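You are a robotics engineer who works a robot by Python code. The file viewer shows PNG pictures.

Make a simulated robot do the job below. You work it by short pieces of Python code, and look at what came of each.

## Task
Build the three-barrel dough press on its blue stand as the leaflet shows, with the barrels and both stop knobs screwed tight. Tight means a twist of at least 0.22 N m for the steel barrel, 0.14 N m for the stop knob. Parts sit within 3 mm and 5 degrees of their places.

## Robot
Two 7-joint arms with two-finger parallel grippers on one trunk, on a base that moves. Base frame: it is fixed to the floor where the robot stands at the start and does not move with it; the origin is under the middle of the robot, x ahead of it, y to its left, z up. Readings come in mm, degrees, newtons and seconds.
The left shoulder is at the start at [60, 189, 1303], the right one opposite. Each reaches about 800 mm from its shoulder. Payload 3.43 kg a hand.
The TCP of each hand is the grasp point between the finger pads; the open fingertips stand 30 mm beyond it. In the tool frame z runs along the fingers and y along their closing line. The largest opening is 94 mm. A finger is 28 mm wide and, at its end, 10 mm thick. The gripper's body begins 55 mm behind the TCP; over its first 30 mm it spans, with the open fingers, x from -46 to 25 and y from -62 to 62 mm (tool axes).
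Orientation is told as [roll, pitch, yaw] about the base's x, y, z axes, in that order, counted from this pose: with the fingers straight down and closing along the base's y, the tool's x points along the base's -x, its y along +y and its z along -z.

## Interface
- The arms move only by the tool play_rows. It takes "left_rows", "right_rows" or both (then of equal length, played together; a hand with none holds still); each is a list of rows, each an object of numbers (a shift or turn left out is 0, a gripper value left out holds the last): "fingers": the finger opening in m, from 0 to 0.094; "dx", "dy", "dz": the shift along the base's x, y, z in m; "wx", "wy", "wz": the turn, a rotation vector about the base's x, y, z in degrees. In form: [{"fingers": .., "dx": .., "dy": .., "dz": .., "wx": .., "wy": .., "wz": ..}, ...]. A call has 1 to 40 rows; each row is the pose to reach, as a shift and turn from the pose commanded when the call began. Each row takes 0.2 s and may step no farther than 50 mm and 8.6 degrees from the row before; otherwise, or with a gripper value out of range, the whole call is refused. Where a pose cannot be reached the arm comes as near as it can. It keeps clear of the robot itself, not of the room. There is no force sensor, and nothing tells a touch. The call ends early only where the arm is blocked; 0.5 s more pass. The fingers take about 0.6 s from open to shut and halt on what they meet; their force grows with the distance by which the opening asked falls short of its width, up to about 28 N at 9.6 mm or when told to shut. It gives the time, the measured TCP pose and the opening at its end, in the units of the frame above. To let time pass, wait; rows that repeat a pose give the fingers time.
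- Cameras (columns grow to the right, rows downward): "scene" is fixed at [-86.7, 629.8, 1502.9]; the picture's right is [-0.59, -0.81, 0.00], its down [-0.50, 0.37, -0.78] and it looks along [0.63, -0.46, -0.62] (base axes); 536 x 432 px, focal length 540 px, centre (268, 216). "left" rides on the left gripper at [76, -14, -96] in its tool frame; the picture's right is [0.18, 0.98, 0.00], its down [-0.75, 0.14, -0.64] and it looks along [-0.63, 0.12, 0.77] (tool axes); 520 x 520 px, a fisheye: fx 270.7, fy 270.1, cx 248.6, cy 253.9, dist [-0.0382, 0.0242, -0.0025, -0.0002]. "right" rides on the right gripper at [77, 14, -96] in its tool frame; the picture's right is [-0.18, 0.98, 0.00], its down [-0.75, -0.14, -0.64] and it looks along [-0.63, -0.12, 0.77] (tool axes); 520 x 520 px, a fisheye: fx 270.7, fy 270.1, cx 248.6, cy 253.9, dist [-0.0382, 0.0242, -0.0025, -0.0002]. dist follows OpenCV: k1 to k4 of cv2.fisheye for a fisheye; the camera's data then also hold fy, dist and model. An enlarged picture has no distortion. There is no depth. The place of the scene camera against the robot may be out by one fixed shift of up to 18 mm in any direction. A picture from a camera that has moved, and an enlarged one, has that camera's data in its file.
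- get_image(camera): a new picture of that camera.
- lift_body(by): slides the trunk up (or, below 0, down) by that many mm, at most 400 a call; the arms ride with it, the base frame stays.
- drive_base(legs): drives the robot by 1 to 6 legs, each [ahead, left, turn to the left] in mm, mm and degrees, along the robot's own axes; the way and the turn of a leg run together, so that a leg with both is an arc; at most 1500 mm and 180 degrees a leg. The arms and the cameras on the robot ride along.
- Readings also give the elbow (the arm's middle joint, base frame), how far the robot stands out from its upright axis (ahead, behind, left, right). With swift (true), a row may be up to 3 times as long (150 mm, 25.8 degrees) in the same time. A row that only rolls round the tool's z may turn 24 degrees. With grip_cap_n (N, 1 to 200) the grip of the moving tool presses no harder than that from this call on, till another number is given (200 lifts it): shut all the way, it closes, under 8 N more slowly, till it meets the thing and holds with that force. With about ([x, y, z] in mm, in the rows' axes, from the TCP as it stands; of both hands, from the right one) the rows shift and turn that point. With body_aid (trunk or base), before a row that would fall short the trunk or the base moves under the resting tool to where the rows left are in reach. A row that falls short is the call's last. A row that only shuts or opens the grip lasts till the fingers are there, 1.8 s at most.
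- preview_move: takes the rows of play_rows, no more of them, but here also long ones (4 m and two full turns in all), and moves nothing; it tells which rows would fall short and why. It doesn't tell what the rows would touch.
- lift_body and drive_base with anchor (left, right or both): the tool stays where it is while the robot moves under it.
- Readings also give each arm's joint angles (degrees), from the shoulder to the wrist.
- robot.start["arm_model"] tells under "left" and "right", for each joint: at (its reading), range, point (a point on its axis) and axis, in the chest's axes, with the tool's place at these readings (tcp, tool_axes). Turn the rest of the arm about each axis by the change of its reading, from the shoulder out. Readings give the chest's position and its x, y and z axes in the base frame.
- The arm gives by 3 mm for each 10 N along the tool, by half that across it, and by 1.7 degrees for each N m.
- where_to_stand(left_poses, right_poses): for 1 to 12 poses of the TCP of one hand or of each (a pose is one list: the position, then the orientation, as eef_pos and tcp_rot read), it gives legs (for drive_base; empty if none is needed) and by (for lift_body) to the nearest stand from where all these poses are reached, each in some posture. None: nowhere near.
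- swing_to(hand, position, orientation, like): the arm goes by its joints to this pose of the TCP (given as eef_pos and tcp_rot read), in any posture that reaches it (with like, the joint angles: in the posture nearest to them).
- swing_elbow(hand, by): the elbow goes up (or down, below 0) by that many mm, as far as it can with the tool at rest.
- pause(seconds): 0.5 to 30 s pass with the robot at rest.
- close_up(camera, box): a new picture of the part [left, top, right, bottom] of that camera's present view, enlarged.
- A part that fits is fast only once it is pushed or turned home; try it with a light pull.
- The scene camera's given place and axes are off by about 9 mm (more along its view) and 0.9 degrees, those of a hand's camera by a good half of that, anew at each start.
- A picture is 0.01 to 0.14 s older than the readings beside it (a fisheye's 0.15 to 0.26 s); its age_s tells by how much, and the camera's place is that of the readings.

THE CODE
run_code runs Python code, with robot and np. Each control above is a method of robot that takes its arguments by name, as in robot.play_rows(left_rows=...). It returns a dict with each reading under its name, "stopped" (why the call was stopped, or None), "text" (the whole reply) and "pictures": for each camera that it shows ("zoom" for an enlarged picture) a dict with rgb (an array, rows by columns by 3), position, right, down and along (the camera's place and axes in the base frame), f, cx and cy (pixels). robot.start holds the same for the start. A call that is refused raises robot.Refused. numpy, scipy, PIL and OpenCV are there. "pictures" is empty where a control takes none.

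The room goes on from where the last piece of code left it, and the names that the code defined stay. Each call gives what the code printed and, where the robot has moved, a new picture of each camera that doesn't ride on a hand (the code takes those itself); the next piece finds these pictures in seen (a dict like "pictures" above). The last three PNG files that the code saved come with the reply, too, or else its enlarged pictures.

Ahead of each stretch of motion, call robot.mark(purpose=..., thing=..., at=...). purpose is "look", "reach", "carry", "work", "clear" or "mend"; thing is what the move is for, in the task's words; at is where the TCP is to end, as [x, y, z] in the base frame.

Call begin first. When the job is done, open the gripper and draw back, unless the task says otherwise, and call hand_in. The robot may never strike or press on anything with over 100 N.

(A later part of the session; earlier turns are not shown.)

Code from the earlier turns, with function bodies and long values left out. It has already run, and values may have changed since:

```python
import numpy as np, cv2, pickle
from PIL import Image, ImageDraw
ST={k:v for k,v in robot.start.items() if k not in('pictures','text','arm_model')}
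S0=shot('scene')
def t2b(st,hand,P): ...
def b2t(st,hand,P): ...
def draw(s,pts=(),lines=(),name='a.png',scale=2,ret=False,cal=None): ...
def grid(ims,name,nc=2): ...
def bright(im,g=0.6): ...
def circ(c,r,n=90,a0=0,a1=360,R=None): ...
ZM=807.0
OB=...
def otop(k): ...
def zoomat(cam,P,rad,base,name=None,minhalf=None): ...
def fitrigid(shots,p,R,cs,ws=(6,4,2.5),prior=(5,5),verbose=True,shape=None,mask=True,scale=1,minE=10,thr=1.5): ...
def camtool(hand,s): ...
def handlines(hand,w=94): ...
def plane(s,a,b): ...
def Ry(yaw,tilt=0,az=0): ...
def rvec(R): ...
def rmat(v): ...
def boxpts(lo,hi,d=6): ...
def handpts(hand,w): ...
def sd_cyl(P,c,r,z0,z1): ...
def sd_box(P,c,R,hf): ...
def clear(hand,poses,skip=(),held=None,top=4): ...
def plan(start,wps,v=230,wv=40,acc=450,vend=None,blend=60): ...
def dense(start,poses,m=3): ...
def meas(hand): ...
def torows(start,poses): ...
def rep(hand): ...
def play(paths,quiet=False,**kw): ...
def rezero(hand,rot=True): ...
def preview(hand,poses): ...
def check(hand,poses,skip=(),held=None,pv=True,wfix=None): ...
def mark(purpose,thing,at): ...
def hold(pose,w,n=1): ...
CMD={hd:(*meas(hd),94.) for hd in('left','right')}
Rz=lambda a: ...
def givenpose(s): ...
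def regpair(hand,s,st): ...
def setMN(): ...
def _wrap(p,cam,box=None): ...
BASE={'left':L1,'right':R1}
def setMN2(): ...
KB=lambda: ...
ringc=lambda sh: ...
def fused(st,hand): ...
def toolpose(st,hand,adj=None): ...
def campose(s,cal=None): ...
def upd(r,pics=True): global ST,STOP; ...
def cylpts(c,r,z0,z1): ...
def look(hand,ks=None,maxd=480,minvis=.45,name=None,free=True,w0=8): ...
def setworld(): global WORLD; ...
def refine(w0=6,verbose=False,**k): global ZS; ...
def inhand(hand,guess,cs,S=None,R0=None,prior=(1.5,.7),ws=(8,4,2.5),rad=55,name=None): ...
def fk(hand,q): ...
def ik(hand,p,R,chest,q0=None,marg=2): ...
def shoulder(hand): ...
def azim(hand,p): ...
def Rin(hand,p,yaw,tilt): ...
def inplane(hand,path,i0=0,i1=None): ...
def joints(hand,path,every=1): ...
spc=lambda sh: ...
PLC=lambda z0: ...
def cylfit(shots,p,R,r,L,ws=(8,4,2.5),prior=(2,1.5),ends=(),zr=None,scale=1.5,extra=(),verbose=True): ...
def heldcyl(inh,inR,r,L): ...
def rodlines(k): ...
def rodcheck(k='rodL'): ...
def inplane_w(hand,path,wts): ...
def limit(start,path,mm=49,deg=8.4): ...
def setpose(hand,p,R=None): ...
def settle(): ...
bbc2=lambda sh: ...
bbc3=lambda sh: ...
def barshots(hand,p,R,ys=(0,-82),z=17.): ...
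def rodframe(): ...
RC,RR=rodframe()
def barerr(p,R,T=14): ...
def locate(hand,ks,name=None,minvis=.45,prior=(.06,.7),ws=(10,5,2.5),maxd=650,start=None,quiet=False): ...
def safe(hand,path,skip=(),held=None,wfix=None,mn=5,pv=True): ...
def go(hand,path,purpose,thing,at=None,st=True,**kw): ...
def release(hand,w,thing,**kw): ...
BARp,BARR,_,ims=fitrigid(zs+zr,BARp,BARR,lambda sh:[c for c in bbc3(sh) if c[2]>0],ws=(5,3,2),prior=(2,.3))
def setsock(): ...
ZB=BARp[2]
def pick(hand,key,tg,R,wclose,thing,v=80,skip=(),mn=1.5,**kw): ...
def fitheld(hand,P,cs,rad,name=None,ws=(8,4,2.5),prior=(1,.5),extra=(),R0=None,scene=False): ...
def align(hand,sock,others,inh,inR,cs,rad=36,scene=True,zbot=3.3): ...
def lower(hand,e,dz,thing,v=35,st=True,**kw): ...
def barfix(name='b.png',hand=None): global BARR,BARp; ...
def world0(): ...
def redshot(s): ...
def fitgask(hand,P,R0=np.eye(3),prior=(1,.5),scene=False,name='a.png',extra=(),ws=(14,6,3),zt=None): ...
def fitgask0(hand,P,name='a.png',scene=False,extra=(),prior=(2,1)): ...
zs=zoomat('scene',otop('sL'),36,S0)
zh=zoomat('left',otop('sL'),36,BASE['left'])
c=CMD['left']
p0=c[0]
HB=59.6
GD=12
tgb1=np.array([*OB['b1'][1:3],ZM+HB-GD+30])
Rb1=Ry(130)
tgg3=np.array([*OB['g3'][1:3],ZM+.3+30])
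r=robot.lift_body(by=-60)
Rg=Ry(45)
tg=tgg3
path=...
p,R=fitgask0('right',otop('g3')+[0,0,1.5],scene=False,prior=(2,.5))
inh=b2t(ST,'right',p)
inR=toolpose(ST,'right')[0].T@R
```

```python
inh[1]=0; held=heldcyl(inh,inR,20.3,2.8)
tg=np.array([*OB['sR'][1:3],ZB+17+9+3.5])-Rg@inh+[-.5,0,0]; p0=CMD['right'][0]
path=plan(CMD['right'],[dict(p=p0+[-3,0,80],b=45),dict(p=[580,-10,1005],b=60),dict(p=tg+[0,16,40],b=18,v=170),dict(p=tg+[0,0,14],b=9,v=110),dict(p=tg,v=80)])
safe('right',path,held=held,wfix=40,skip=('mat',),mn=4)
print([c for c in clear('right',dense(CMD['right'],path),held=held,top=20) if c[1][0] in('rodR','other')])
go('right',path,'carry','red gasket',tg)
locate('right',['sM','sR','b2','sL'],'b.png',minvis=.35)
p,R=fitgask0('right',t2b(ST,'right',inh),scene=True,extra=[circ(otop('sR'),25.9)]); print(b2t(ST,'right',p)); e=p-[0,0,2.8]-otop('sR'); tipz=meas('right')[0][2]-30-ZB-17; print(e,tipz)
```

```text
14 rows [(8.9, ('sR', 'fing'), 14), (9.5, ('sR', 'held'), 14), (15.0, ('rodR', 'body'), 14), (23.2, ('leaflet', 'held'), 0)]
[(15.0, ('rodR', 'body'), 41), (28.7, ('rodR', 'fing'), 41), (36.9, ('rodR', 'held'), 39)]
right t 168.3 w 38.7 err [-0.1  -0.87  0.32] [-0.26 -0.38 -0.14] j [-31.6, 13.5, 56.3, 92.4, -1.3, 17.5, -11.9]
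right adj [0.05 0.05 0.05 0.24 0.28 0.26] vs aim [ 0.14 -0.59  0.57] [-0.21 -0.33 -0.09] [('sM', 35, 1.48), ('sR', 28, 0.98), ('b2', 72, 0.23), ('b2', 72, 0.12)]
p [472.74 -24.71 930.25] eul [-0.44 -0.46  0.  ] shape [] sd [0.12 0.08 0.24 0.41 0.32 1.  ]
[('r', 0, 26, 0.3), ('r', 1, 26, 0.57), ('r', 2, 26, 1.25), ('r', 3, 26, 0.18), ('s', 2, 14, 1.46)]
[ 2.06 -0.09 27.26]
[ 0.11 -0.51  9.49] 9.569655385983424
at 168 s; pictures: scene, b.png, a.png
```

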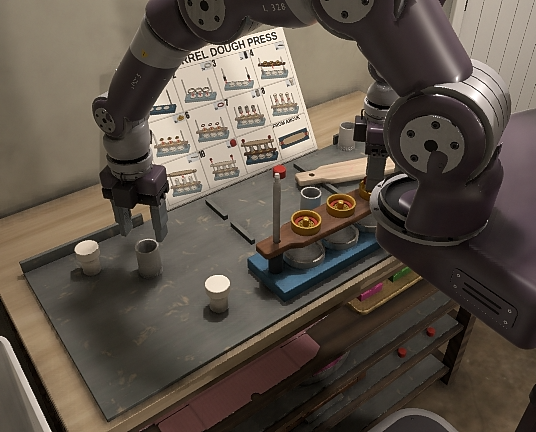

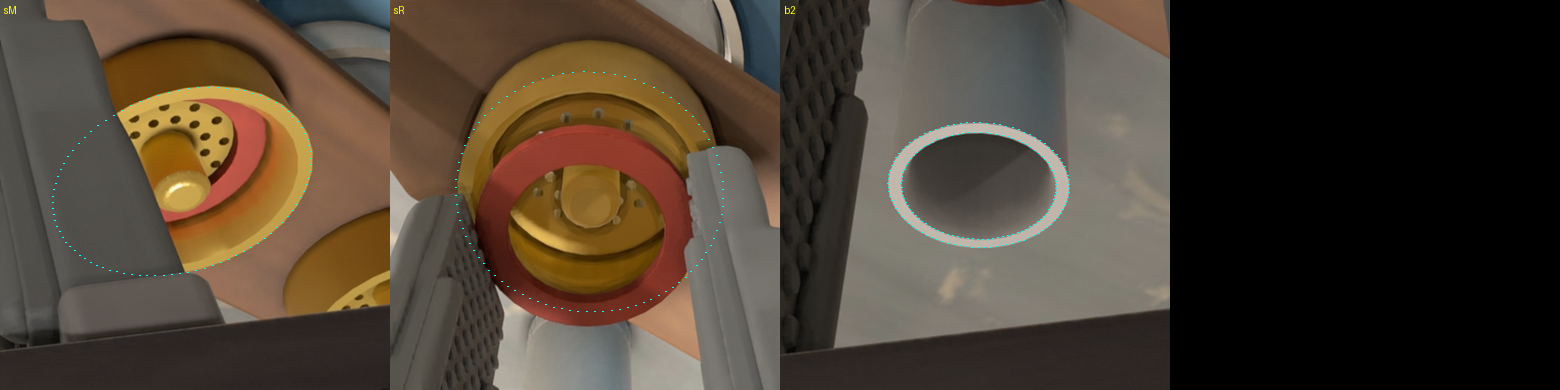

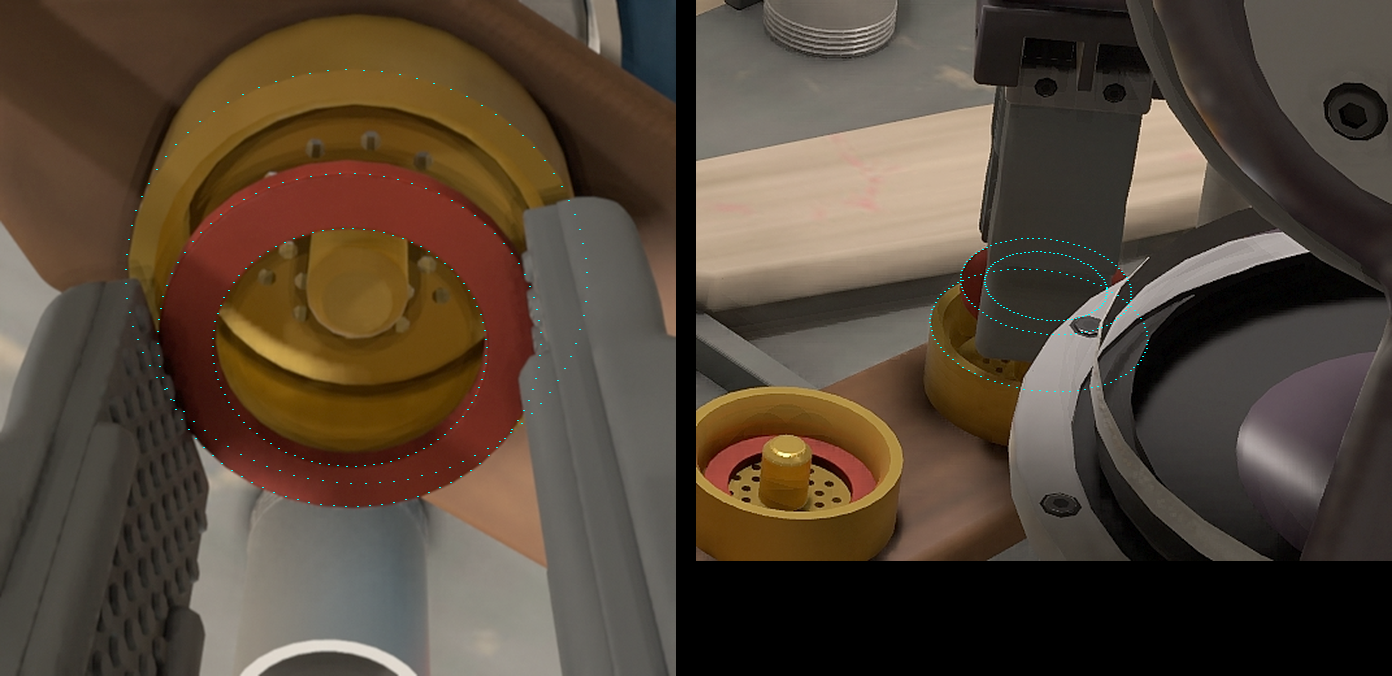

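```python
lower('right',[.1,-.5],8.8,'red gasket',st=False)
release('right',46,'red gasket'); settle()
zh=zoomat('right',otop('sR'),36,BASE['right'])
grid([bright(draw(s,ret=True,scale=1.3),.8) for s in(zh,)],'a.png',1)
rezero('right',rot=False); c=CMD['right']; p0=c[0]
tgb3=np.array([*OB['b3'][1:3],ZM+HB-GD+30]); Rb3=Ry(140)
pathR=plan(c,[dict(p=p0+[0,6,40],b=16,v=150),dict(p=[600,-20,1000],b=55,w=54,R=Ry(55)),dict(p=tgb3+[-10,0,75],b=30,R=Rb3),dict(p=tgb3+[0,0,36],v=120)])
safe('right',pathR,skip=('sR',),mn=6); print(clear('right',[(tgb3,Rb3,54)]))
```

```text
right t 169.3 w 38.7 err [ 0.4  -0.92  0.41] [-0.29 -0.39 -0.1 ] j [-31.7, 15.2, 56.8, 91.3, -1.4, 16.4, -11.8]
19 rows [(15.7, ('rodR', 'body'), 0), (20.6, ('bar', 'fing'), 0), (22.0, ('sM', 'fing'), 0), (24.5, ('b3', 'fing'), 19)]
[(6.6, ('b3', 'fing'), 0), (21.6, ('fenceR', 'fing'), 0), (47.6, ('mat', 'fing'), 0), (72.6, ('b3', 'body'), 0)]
at 170 s; pictures: scene, a.png
```

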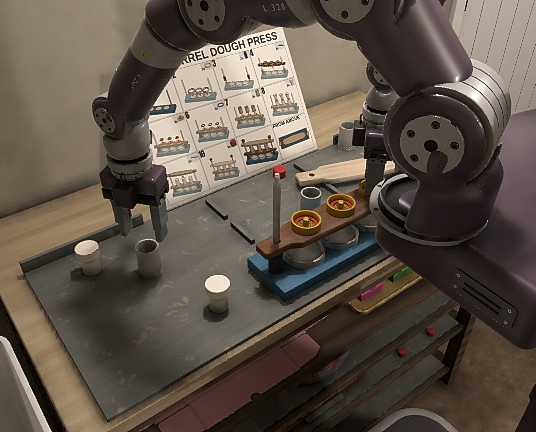

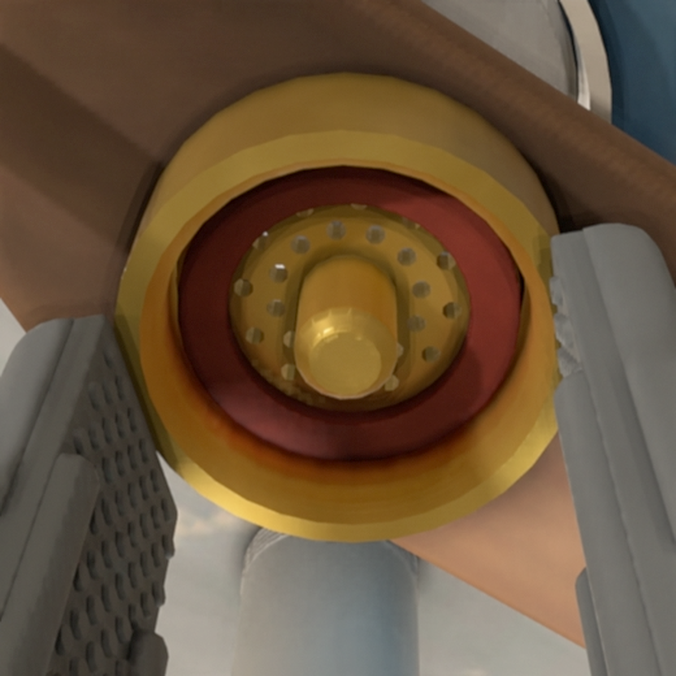

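```python
go('right',pathR,'reach','steel barrel',tgb3)
locate('left',['b1'],'b.png')
barfix(name='c.png',hand='none')
tgb1=np.array([*OB['b1'][1:3],ZM+HB-GD+30])
pick('left','b1',tgb1,Rb1,28,'steel barrel',v=80)
BARC=[([0,0,0],20.4,1),([0,0,0],17.48,-1)]
p,R,ss=fitheld('left',otop('b1'),BARC,34,'a.png',prior=(1,.3),ws=(12,5,2.5),scene=True); inh=b2t(ST,'left',p); inR=toolpose(ST,'left')[0].T@R; print(inh)
```

```text
right t 175.2 w 53.6 err [-0.36  0.1  -0.13] [ 0.3   0.03 -0.12] j [2.8, 64.0, 23.6, 42.1, 0.4, 50.1, -142.9]
left adj [ 0.01  0.    0.   -0.29 -0.23 -0.14] vs aim [ 0.94 -0.61  3.24] [-0.35 -0.04 -0.09] [('b1', 56, 0.26), ('b1', 61, 0.29)]
bar [470.59  57.6  900.72] moved [-0.46 -0.18 -0.24] rot [-0.04 -0.01  0.03]
4 rows [(6.6, ('b1', 'fing'), 4), (45.4, ('pl2', 'fing'), 4), (47.6, ('mat', 'fing'), 4), (72.6, ('b1', 'body'), 4)]
left t 177.3 w 40.4 err [ 0.89 -0.36 -0.33] [0.33 0.14 0.01] j [23.8, 45.6, 50.9, 47.5, -0.6, 35.8, 106.5]
p [619.05 374.45 869.02] eul [-0.3  -0.04  0.  ] shape [] sd [0.05 0.04 0.07 0.19 0.18 0.3 ]
[('l', 0, 41, 0.43), ('l', 1, 61, 0.2), ('s', 0, 30, 0.64), ('s', 1, 46, 0.5)]
[ 0.05 -0.25 17.98]
at 177 s; pictures: scene, b.png, c.png, a.png
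```

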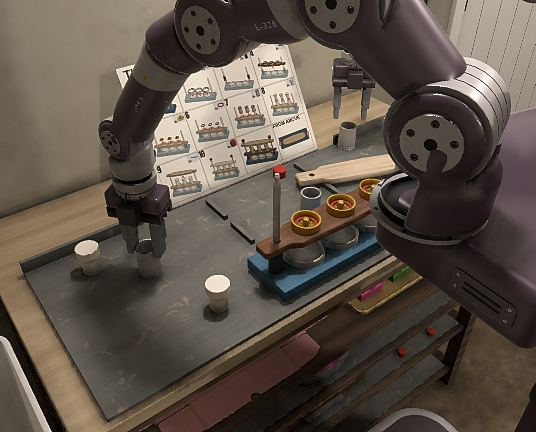

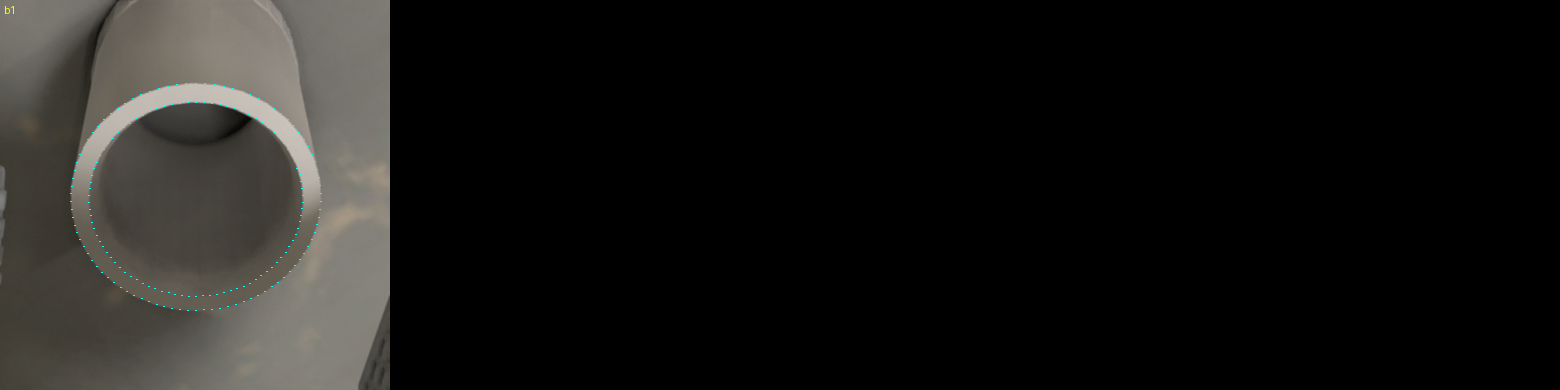

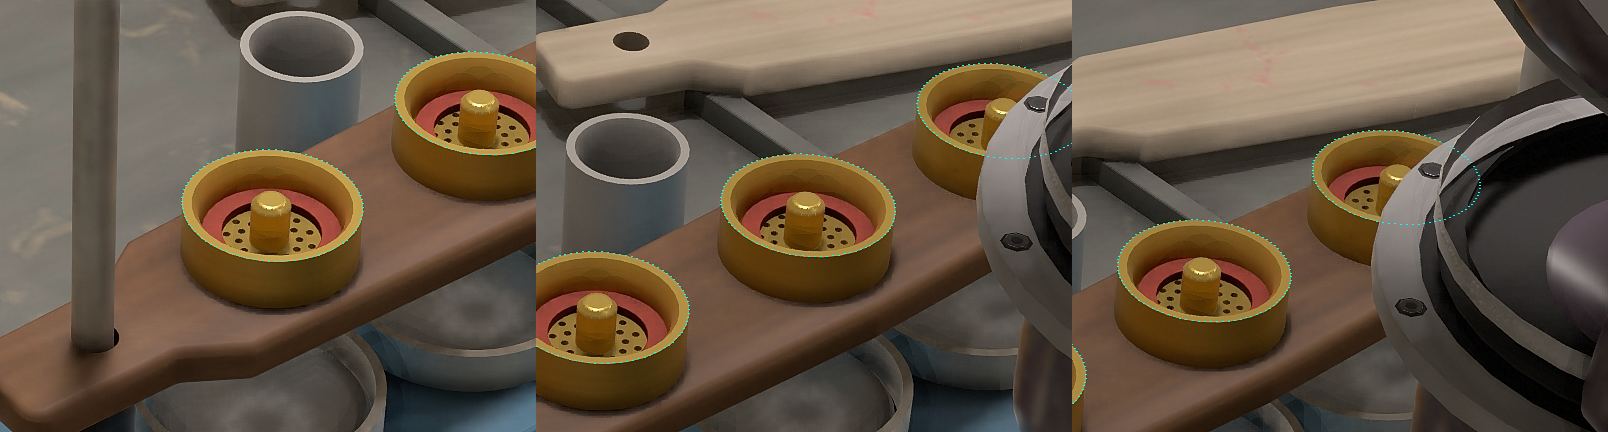

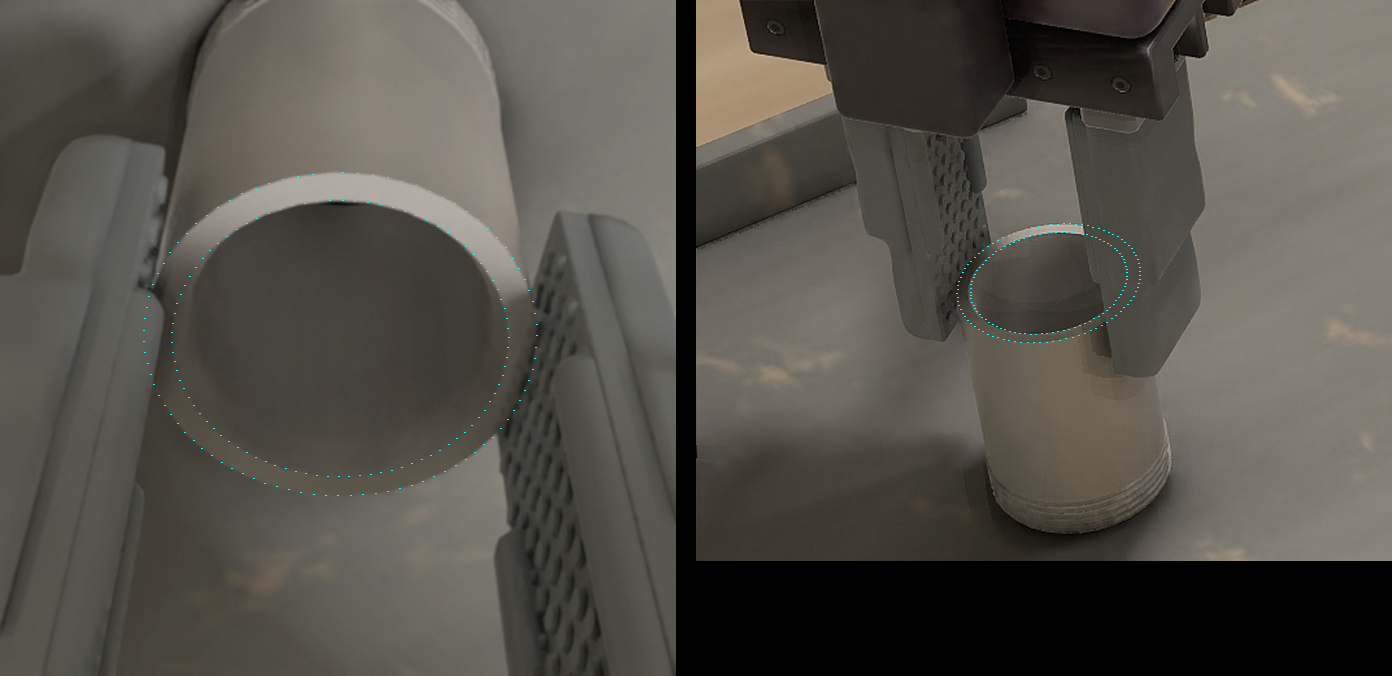

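```python
def barfix(name='c.png',ys=(82,0,-60),which=(0,1,2)):
    global BARp,BARR
    zs=[zoomat('scene',BARp+BARR@np.array([0,y,10]),40,S0) for y in ys]
    p,R,_,ims=fitrigid(zs,BARp,BARR,lambda sh:[([0,y,17],25.9,1) for i,y in enumerate((82,0,-82)) if i in which],ws=(5,3,2),prior=(2,.15),verbose=False)
    if name: grid(ims,name,3)
    c=campose(S0)[1]; p=c+(p-c)*(ZB-c[2])/(p[2]-c[2]); print('bar',p,'moved',p-BARp,'rot',rvec(R@RR.T)); BARp,BARR=p,R; setsock()
ZB=900.95; barfix(None)
inh=np.array([0,0,18.]); inR=toolpose(ST,'left')[0].T; held=heldcyl(inh,inR,20.5,HB)
Rg=Ry(152); tg=np.array([*OB['sL'][1:3],ZB+17+8+HB])-Rg@inh+[-1,0,0]; p0=CMD['left'][0]
path=plan(CMD['left'],[dict(p=p0+[0,0,70],b=40),dict(p=[585,240,1020],b=50,R=Ry(145)),dict(p=[555,tg[1]-8,1030],b=40,R=Rg),dict(p=tg+[0,-5,24],b=14,v=170),dict(p=tg,v=90)],acc=350)
safe('left',path,held=held,wfix=41,skip=('mat',),mn=4)
go('left',path,'carry','steel barrel',tg)
def barrelpose(hand,sock,name='a.png',scene=True,P=None,R0=np.eye(3),bottom=True,verbose=True):
    P=t2b(ST,hand,inh) if P is None else P
    ss=[zoomat(hand,P-[0,0,22],46,BASE[hand])]+([zoomat('scene',P-[0,0,30],45,S0)] if scene else [])
    p,R,_,ims=fitrigid(ss,P,R0,lambda sh:BARC,prior=(1,.3),ws=(8,4,2.5),verbose=verbose)
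    p2,R2,_=cylfit(ss,p,R,20.35,HB,zr=(-46,-20),prior=(.15,1.5),ws=(5,3,2),verbose=verbose)
    grid([bright(draw(s,lines=[circ(p2,20.4,R=R2),circ(p2-R2[:,2]*HB,20.6,R=R2),circ(otop(sock),25.9)],ret=True,scale=1.3),.8) for s in ss],name,len(ss))
    return p2,R2
locate('left',['sL','sM','b2'],'b.png',minvis=.3)
p,R=barrelpose('left','sL'); e=p-R[:,2]*HB-otop('sL'); print('bottom-mouth',e,'top-axis',p-otop('sL'),b2t(ST,'left',p),np.degrees(toolpose(ST,'left')[0][:2,2]))
```

```text
bar [470.37  57.82 900.95] moved [-0.22  0.22  0.23] rot [-0.03  0.    0.04]
14 rows [(7.8, ('sL', 'held'), 14), (19.9, ('rodL', 'fing'), 14), (22.5, ('rodL', 'body'), 14), (24.8, ('bar', 'held'), 14)]
left t 181.6 w 40.4 err [0.61 0.61 0.05] [ 0.19  0.1  -0.09] j [-10.6, -9.4, 69.2, 96.7, -0.5, 23.5, 162.9]
left adj [ 0.    0.02 -0.02  0.06 -0.15 -0.03] vs aim [0.67 0.46 0.02] [ 0.19  0.12 -0.11] [('sL', 48, 0.25), ('sM', 71, 0.19), ('b2', 64, 0.16), ('b2', 72, 0.12)]
p [468.07 140.54 985.21] eul [-0.11  0.02 -0.  ] shape [] sd [0.05 0.05 0.05 0.2  0.18 0.3 ]
[('l', 0, 33, 0.24), ('l', 1, 52, 0.23), ('s', 0, 35, 0.24), ('s', 1, 56, 0.27)]
top [468.13 140.55 985.21] axis deg [-1.03  0.78] sd [0.14 0.12 0.15 0.24 0.32] [('l', 'l', 30, 0.21), ('l', 'l', 30, 0.21), ('s', 'l', 30, 1.0), ('s', 'l', 25, 0.47)]
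bottom-mouth [ 0.63 -0.06  7.68] top-axis [-0.44  0.75 67.26] [-0.17 -0.17 18.37] [-0.12  0.19]
at 182 s; pictures: scene, b.png, a.png
```

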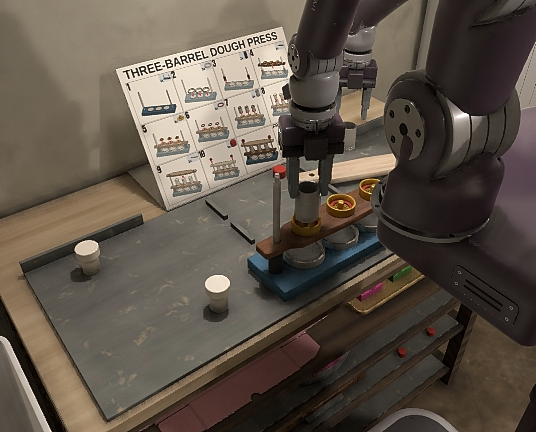

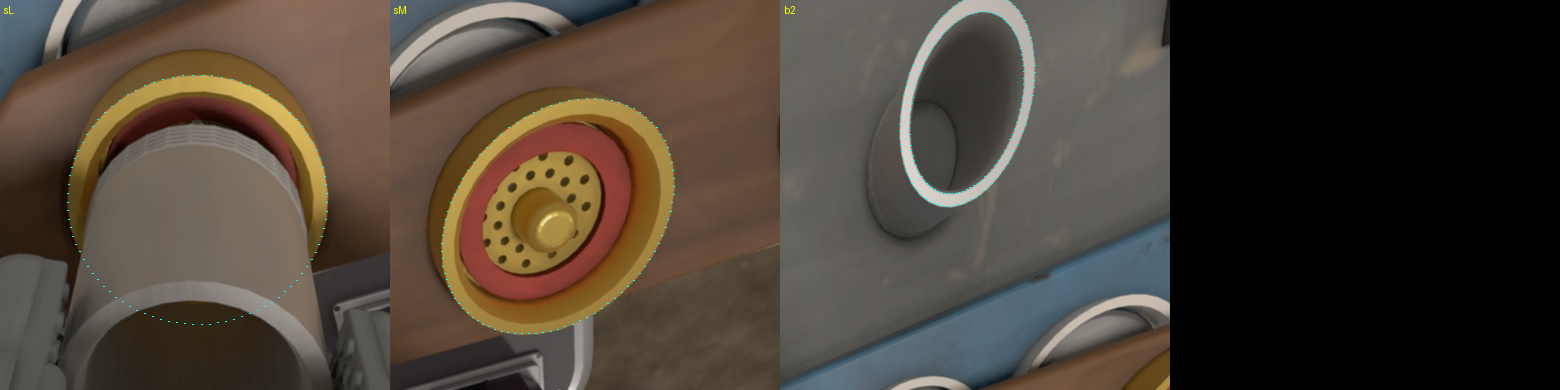

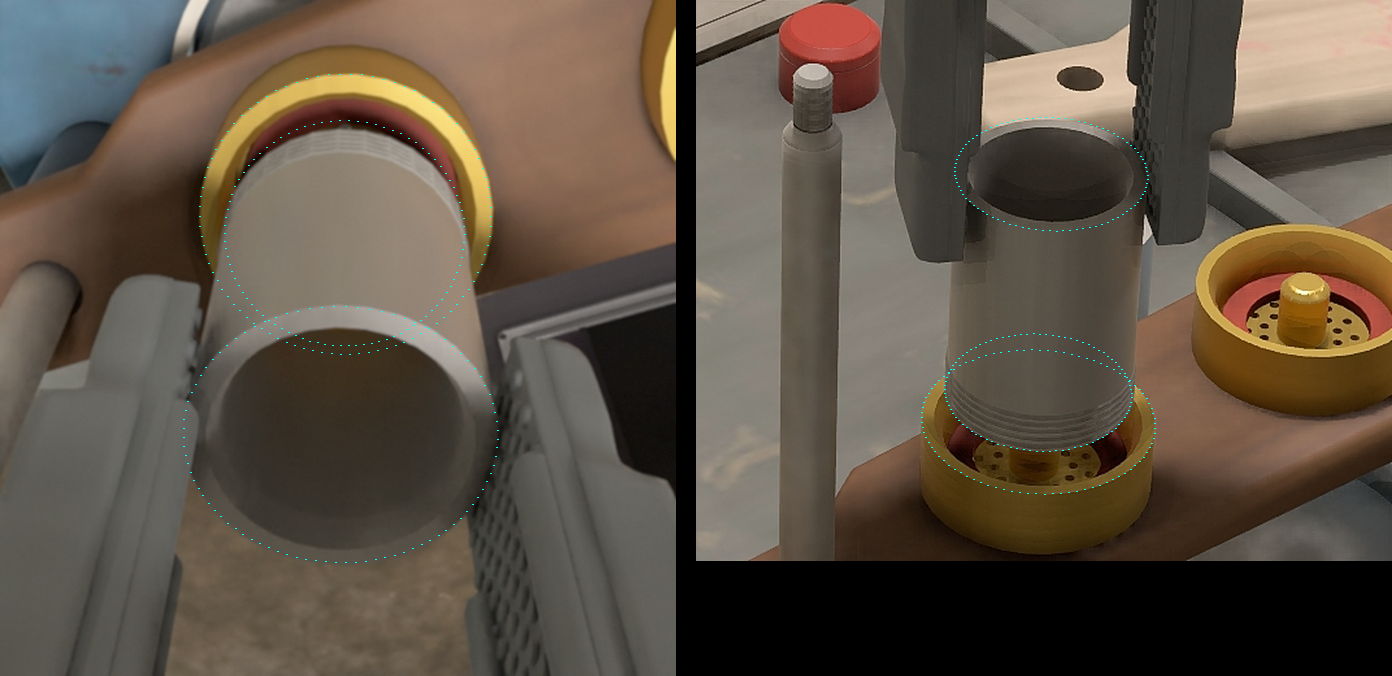

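```python
lower('left',[-.3,.4],7.7+6,'steel barrel',v=25)
def btop(hand,sock,others=('sM','b2'),scene=True,name='a.png'):
    locate(hand,[sock]+list(others),minvis=.25,quiet=True)
    P=t2b(ST,hand,inh); ss=[zoomat(hand,P-[0,0,22],46,BASE[hand])]+([zoomat('scene',P-[0,0,30],45,S0)] if scene else [])
    p,R,_,ims=fitrigid(ss,P,np.eye(3),lambda sh:BARC,prior=(1.5,.7),ws=(10,5,2.5),verbose=False,scale=1.3)
    if name: grid(ims,name,len(ims))
    Rt,pt=toolpose(ST,hand)
    print('top over floor %.2f'%(p[2]-ZB),'bottom under rim %.2f'%(ZB+17-p[2]+HB),'off axis',p[:2]-OB[sock][1:3],'tilt',np.degrees(R[:2,2]),'in hand',b2t(ST,hand,p),'hand-aim',pt-CMD[hand][0],rvec(Rt@CMD[hand][1].T))
    return p,R
p,R=btop('left','sL')
```

```text
left t 183.2 w 40.3 err [0.27 0.54 2.29] [ 0.3   0.05 -0.15] j [-10.7, -7.5, 70.2, 95.6, -0.7, 21.7, 163.1]
top over floor 72.44 bottom under rim 4.16 off axis [-0.14 -0.1 ] tilt [ 0.1  -0.05] in hand [-0.12 -0.17 18.31] hand-aim [ 0.64 -0.02  1.85] [ 0.36  0.13 -0.1 ]
at 183 s; pictures: scene, a.png
```

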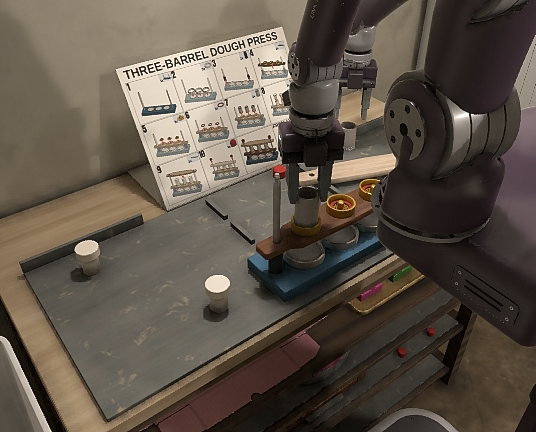

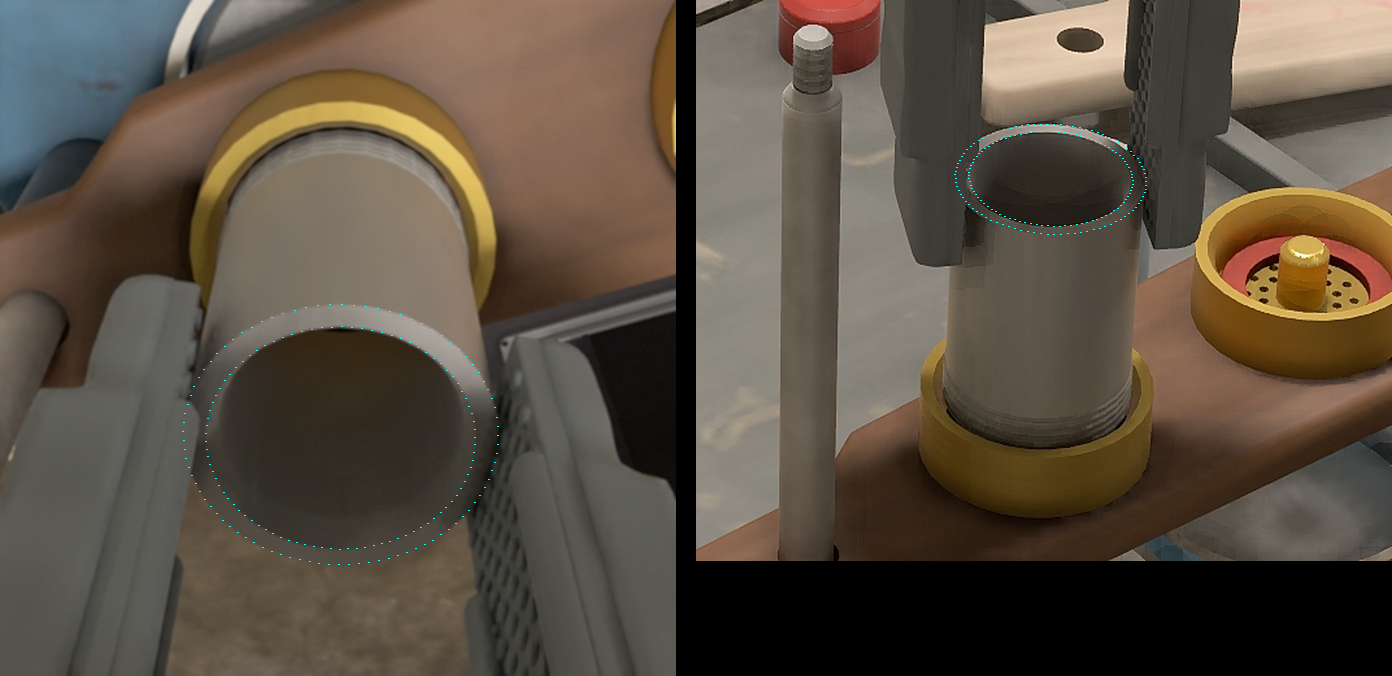

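```python
def rollrows(ang,dz,w,dxy=(0,0),vmax=22.,ease=True):
    prof=[]; n=1
    while True:
        k=np.arange(n)+.5; v=np.minimum(1,np.minimum(k,n-k)/1.6) if ease else np.ones(n)
        if abs(ang)*v.max()/v.sum()<=vmax: break
        n+=1
    f=np.cumsum(v)/v.sum()
    ws=np.broadcast_to(w,(n,))
    return [dict(dx=dxy[0]*x/1000,dy=dxy[1]*x/1000,dz=dz*x/1000,wz=float(ang*x),fingers=float(ww)/1000) for x,ww in zip(f,ws)]
def rawplay(hand,rows,**kw):
    r=robot.play_rows(**{hand+'_rows':rows},**kw); upd(r); L=rows[-1]; c=CMD[hand]
    CMD[hand]=(c[0]+1000*np.array([L.get('dx',0),L.get('dy',0),L.get('dz',0)]),rmat([L.get('wx',0),L.get('wy',0),L.get('wz',0)])@c[1],L['fingers']*1000)
    if r['stopped']: print('STOPPED',r['stopped'],r['text']); raise RuntimeError('stopped')
    return r
mark('work','steel barrel',CMD['left'][0]-[0,0,1.5])
rows=rollrows(-324,-1.5,28); print(len(rows))
r=rawplay('left',rows,grip_cap_n=14); print(r['text']); settle()
p,R=btop('left','sL')
```

```text
17
t: 186.9
left_eef_pos: [469.1, 139.9, 990.3]
left_tcp_rot: [-0.1, -0.1, -172.0]
left_width: 40.3
left_joint angles: [-10.7, -3.3, 64.2, 99.6, -0.3, 19.6, -161.1]
left_elbow: [346.8, 159.5, 1438.6]
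right_eef_pos: [739.2, -213.5, 921.6]
right_tcp_rot: [-0.2, -0.3, 139.9]
right_width: 53.6
right_joint angles: [2.8, 64.4, 23.2, 42.1, 0.4, 50.2, -142.9]
right_elbow: [504.9, -202.0, 1274.3]
left joints allow a turn about the tool's z of: [10.0, -330.0]
trunk travel left (down, up): [-809.0, 181.0]
robot x, y, heading: [143.3, 1.1, 0.0]
stands out: [668.0, 246.0, 265.0, 302.0]
chest position: [143.9, -0.6, 1234.8]
chest axes: [[1.0, 0.0014, -0.0016], [-0.0014, 1.0, 0.0], [0.0016, 0.0, 1.0]]
top over floor 70.94 bottom under rim 5.66 off axis [ 0.07 -0.13] tilt [0.14 0.14] in hand [-0.12 -0.11 17.95] hand-aim [0.95 0.16 1.49] [0.06 0.16 0.  ]
at 187 s; pictures: scene, a.png
```

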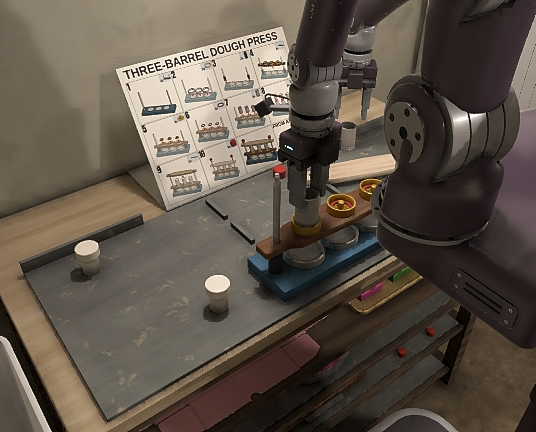

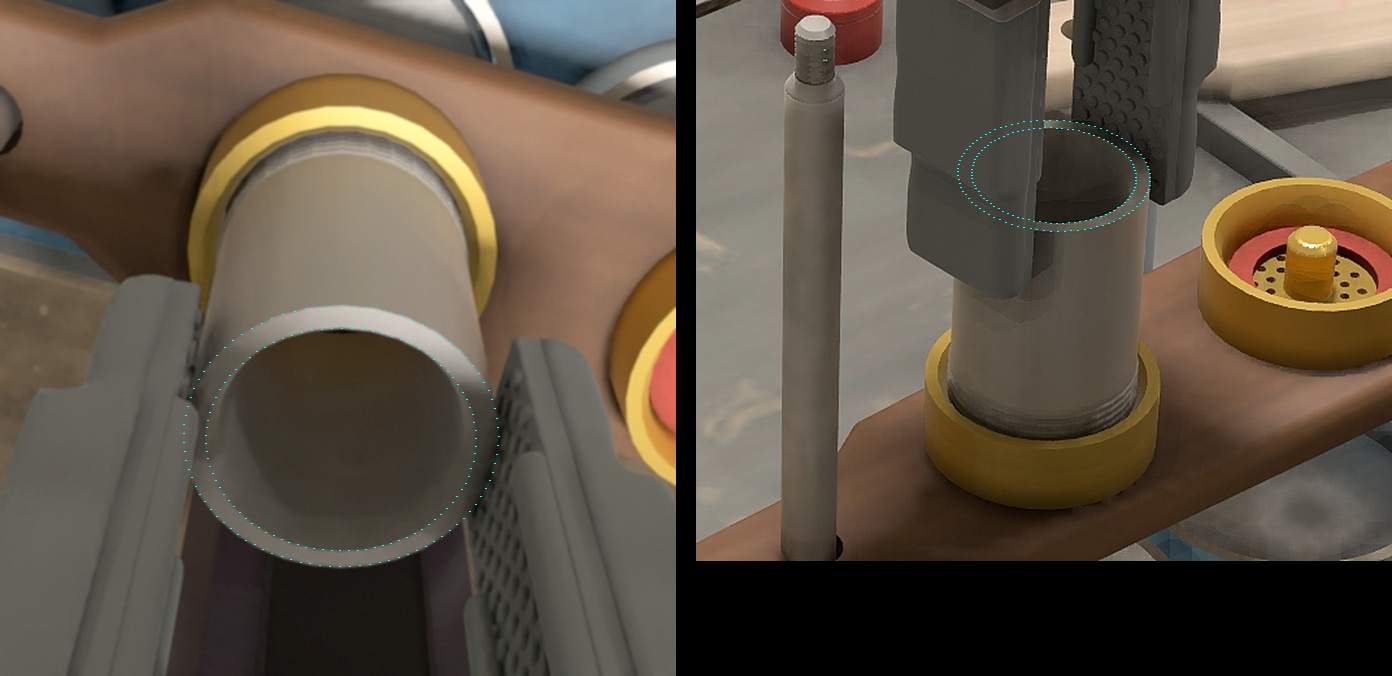

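```python
def stroke(hand,back,ang,dz,wopen,wshut,lift=0,dxy=(0,0),**kw):
    rows=[dict(fingers=wopen/1000)]+rollrows(back,lift,wopen,dxy); L=rows[-1]
    rows.append(dict(L,fingers=wshut/1000))
    for q in rollrows(-ang,dz,wshut): rows.append(dict(q,wz=q['wz']+L['wz'],dz=q['dz']+L['dz'],dx=L['dx'],dy=L['dy']))
    assert len(rows)<=40
    return rawplay(hand,rows,**kw)
mark('work','steel barrel',CMD['left'][0]+[0,0,-.3])
r=stroke('left',328,334,-1.8,50,28,lift=1.4); settle(); print(ST['t'],ST['left_joint angles'],ST['left_width'])
p,R=btop('left','sL')
```

```text
196.5 [-10.9, 3.2, 55.3, 105.9, -1.2, 15.7, -166.1] 40.7
top over floor 68.88 bottom under rim 7.72 off axis [-0.36 -0.27] tilt [-0.44  0.06] in hand [-0.44 -0.14 17.82] hand-aim [ 0.85 -0.08 -0.3 ] [ 0.25  0.21 -0.14]
at 196 s; pictures: scene, a.png
```

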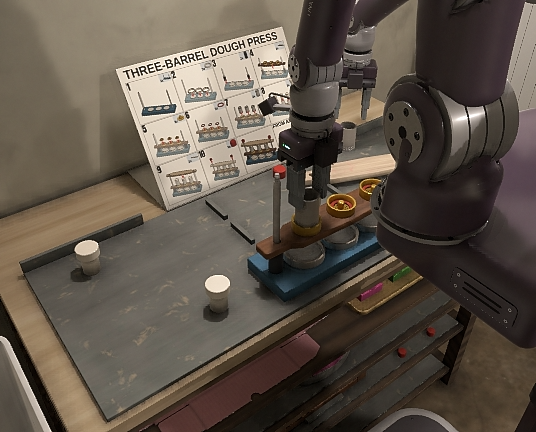

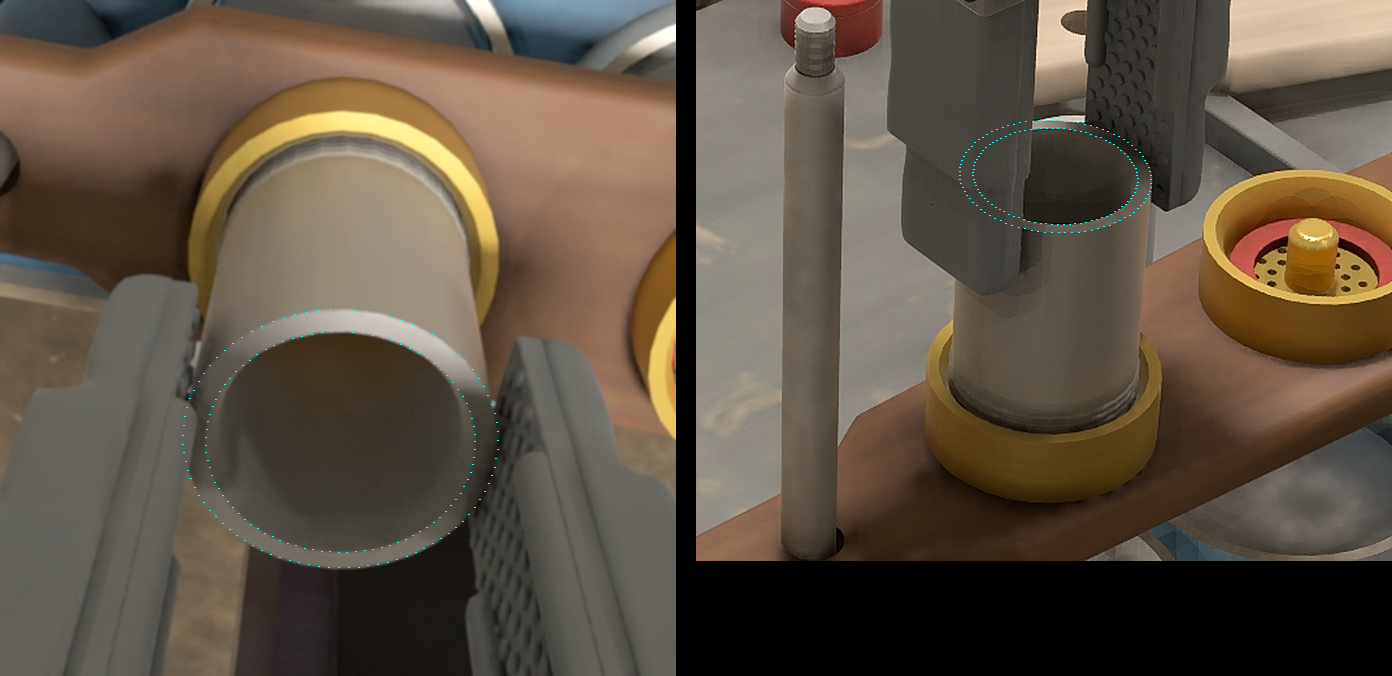

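```python
import inspect
mark('work','steel barrel',CMD['left'][0]+[0,0,-1.8])
r=stroke('left',334,334,-1.8,50,28)
settle(); print(ST['t'],ST['left_width'],ST['left_joint angles'])
p,R=btop('left','sL'); rodcheck()
```

```text
205.6 40.7 [-10.7, 7.5, 48.7, 110.1, -0.2, 14.0, -167.2]
top over floor 67.06 bottom under rim 9.54 off axis [-0.34 -0.35] tilt [-0.35  0.01] in hand [-0.56 -0.13 18.03] hand-aim [ 1.04 -0.08 -0.11] [ 0.08  0.37 -0.01]
rodL tip moved [-0.14  0.08]
at 206 s; pictures: scene, a.png
```

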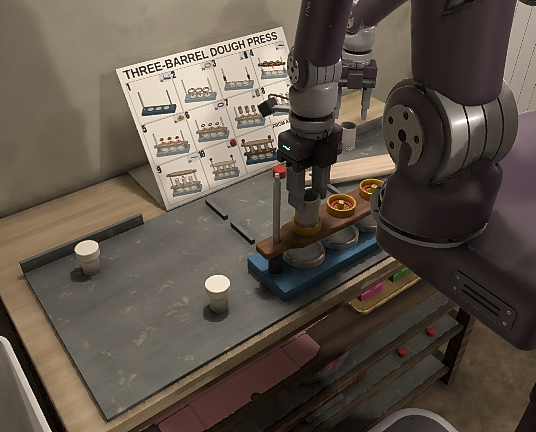

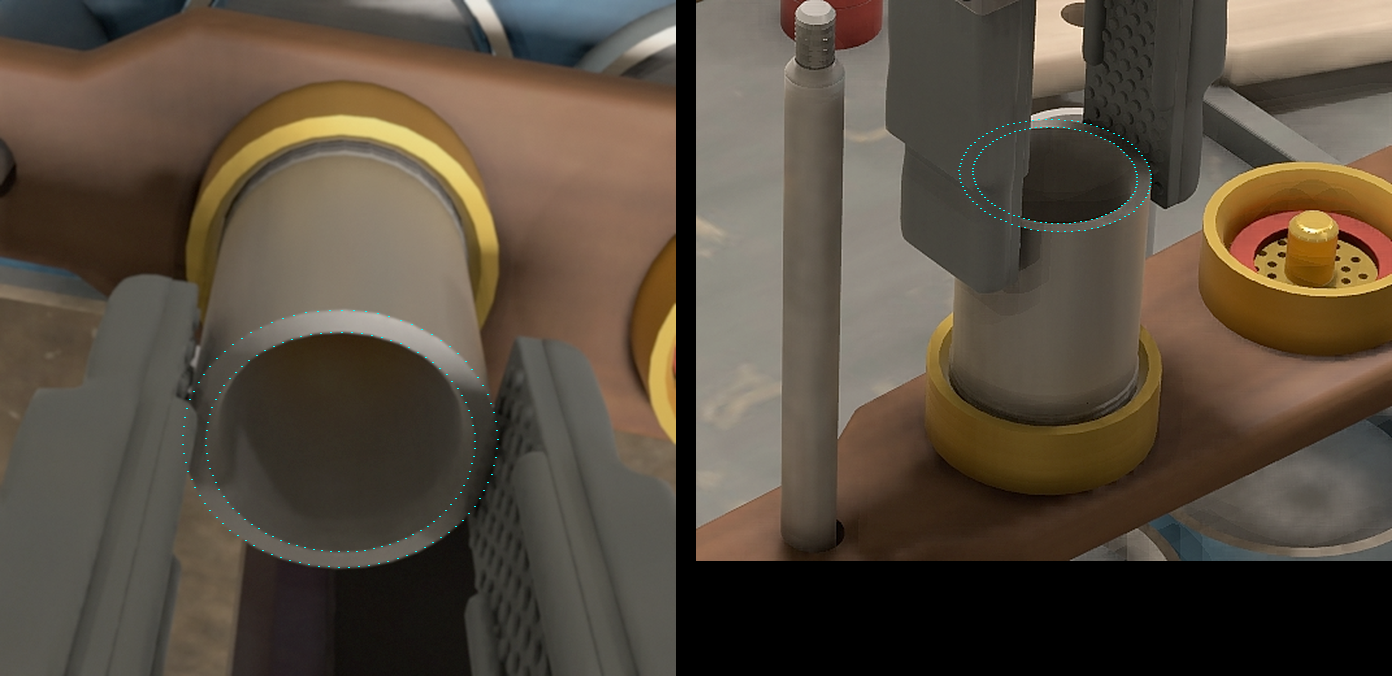

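```python
pic_before=BASE['left']
mark('work','steel barrel',CMD['left'][0]+[0,0,-1.5])
r=stroke('left',334,334,-1.5,50,28)
settle(); print(ST['t'],ST['left_width'],ST['left_joint angles'])
p,R=btop('left','sL'); rodcheck()
print(r['text'])
```

```text
214.8 41.0 [-10.9, 10.6, 44.7, 112.6, -0.8, 12.6, -166.1]
top over floor 67.37 bottom under rim 9.23 off axis [2.49 0.14] tilt [1.48 0.07] in hand [ 3.31 -0.11 17.23] hand-aim [0.02 0.23 0.92] [0.25 0.44 0.27]
rodL tip moved [-0.13 -0.01]
t: 214.3
left_eef_pos: [468.6, 139.3, 985.9]
left_tcp_rot: [-0.4, -0.5, -177.6]
left_width: 41.1
left_joint angles: [-10.9, 10.6, 44.7, 112.6, -0.8, 12.6, -166.0]
left_elbow: [378.9, 156.2, 1449.2]
right_eef_pos: [739.4, -213.2, 921.6]
right_tcp_rot: [-0.2, -0.3, 139.9]
right_width: 53.6
right_joint angles: [2.8, 64.1, 22.1, 43.6, 0.4, 50.0, -142.9]
right_elbow: [508.1, -199.8, 1275.8]
left joints allow a turn about the tool's z of: [0.0, -340.0]
trunk travel left (down, up): [-806.0, 184.0]
robot x, y, heading: [143.3, 1.2, 0.0]
stands out: [668.0, 246.0, 266.0, 301.0]
chest position: [145.3, 0.4, 1230.7]
chest axes: [[1.0, 0.0015, -0.002], [-0.0015, 1.0, -0.0002], [0.002, 0.0002, 1.0]]
at 215 s; pictures: scene, a.png
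```

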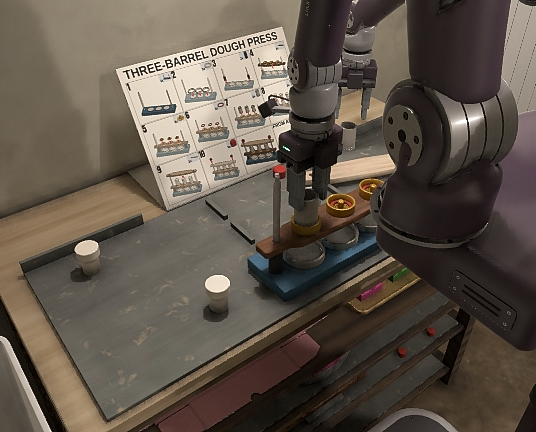

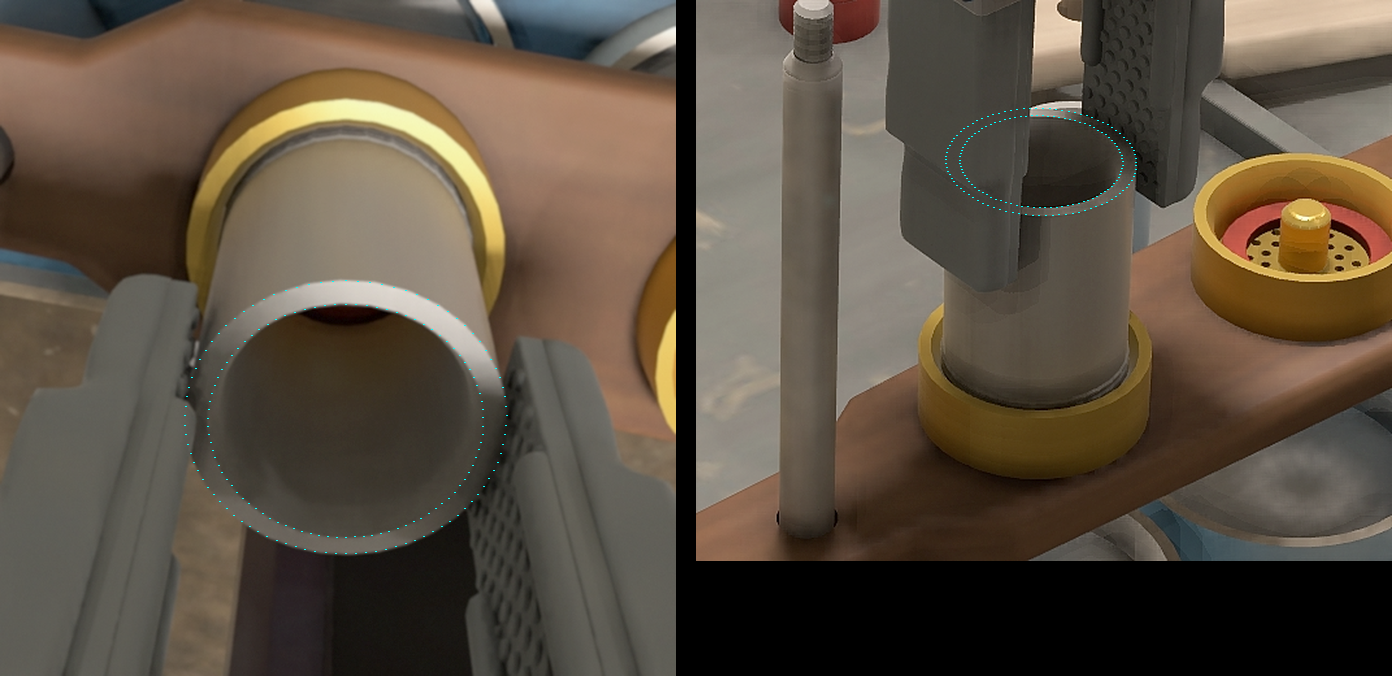

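```python
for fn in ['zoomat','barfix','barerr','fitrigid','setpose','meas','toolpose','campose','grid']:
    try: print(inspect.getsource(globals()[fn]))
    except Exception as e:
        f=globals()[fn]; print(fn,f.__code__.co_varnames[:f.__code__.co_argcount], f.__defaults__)
z1=zoomat('scene',np.array([468,150,900.]),85,S0)
im_loaded=robot.get_image(camera='left')['pictures']['left']
print(type(z1),z1.keys() if isinstance(z1,dict) else None)
grid([draw(z1,ret=True),Image.fromarray(im_loaded['rgb']).resize((900,900))],'a.png',2)
```

```text
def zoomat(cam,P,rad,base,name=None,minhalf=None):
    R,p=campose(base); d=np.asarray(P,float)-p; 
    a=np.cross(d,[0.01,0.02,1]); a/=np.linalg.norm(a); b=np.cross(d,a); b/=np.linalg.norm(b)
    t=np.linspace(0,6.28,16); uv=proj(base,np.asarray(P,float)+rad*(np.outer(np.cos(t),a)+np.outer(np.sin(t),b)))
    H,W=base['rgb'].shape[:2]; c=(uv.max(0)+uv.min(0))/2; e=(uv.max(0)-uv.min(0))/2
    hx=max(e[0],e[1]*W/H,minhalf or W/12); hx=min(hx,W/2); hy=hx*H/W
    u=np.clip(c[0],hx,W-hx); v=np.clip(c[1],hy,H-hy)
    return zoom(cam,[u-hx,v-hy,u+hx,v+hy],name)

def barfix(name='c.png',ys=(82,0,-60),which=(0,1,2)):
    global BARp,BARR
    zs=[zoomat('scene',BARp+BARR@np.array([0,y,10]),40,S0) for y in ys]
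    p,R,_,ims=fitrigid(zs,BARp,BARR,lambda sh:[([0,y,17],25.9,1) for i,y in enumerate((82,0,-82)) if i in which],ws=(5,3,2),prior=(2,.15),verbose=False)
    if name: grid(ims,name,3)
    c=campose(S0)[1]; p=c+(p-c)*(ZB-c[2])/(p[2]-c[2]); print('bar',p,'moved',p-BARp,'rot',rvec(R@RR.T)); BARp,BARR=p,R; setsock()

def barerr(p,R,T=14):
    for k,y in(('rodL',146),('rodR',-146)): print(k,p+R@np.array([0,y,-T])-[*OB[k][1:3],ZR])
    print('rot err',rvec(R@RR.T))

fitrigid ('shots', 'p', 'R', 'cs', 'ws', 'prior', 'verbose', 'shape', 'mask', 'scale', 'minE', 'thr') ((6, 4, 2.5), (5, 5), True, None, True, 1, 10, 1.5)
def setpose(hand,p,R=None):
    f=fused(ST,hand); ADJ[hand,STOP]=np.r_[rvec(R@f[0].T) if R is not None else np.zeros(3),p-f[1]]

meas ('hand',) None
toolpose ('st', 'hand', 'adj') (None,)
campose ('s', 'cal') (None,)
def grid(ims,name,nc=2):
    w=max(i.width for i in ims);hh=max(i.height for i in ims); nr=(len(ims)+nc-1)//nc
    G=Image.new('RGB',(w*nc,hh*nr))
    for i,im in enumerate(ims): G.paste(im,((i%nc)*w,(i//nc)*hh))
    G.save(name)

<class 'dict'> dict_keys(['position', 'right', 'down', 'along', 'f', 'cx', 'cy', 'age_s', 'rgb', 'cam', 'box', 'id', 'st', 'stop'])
at 215 s; pictures: none, as the robot has not moved
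```

View a.png

```text
The path a.png is not an absolute path, it should start with `/`. Maybe you meant /a.png?
```

```python
import os; print(os.getcwd())
a=Image.fromarray(z1['rgb']); print(a.size)
grid([a,Image.fromarray(im_loaded['rgb']).resize((860,860))],'b.png',2)
```

```text
/workdir/runs/start0
(536, 432)
at 215 s; pictures: b.png
```

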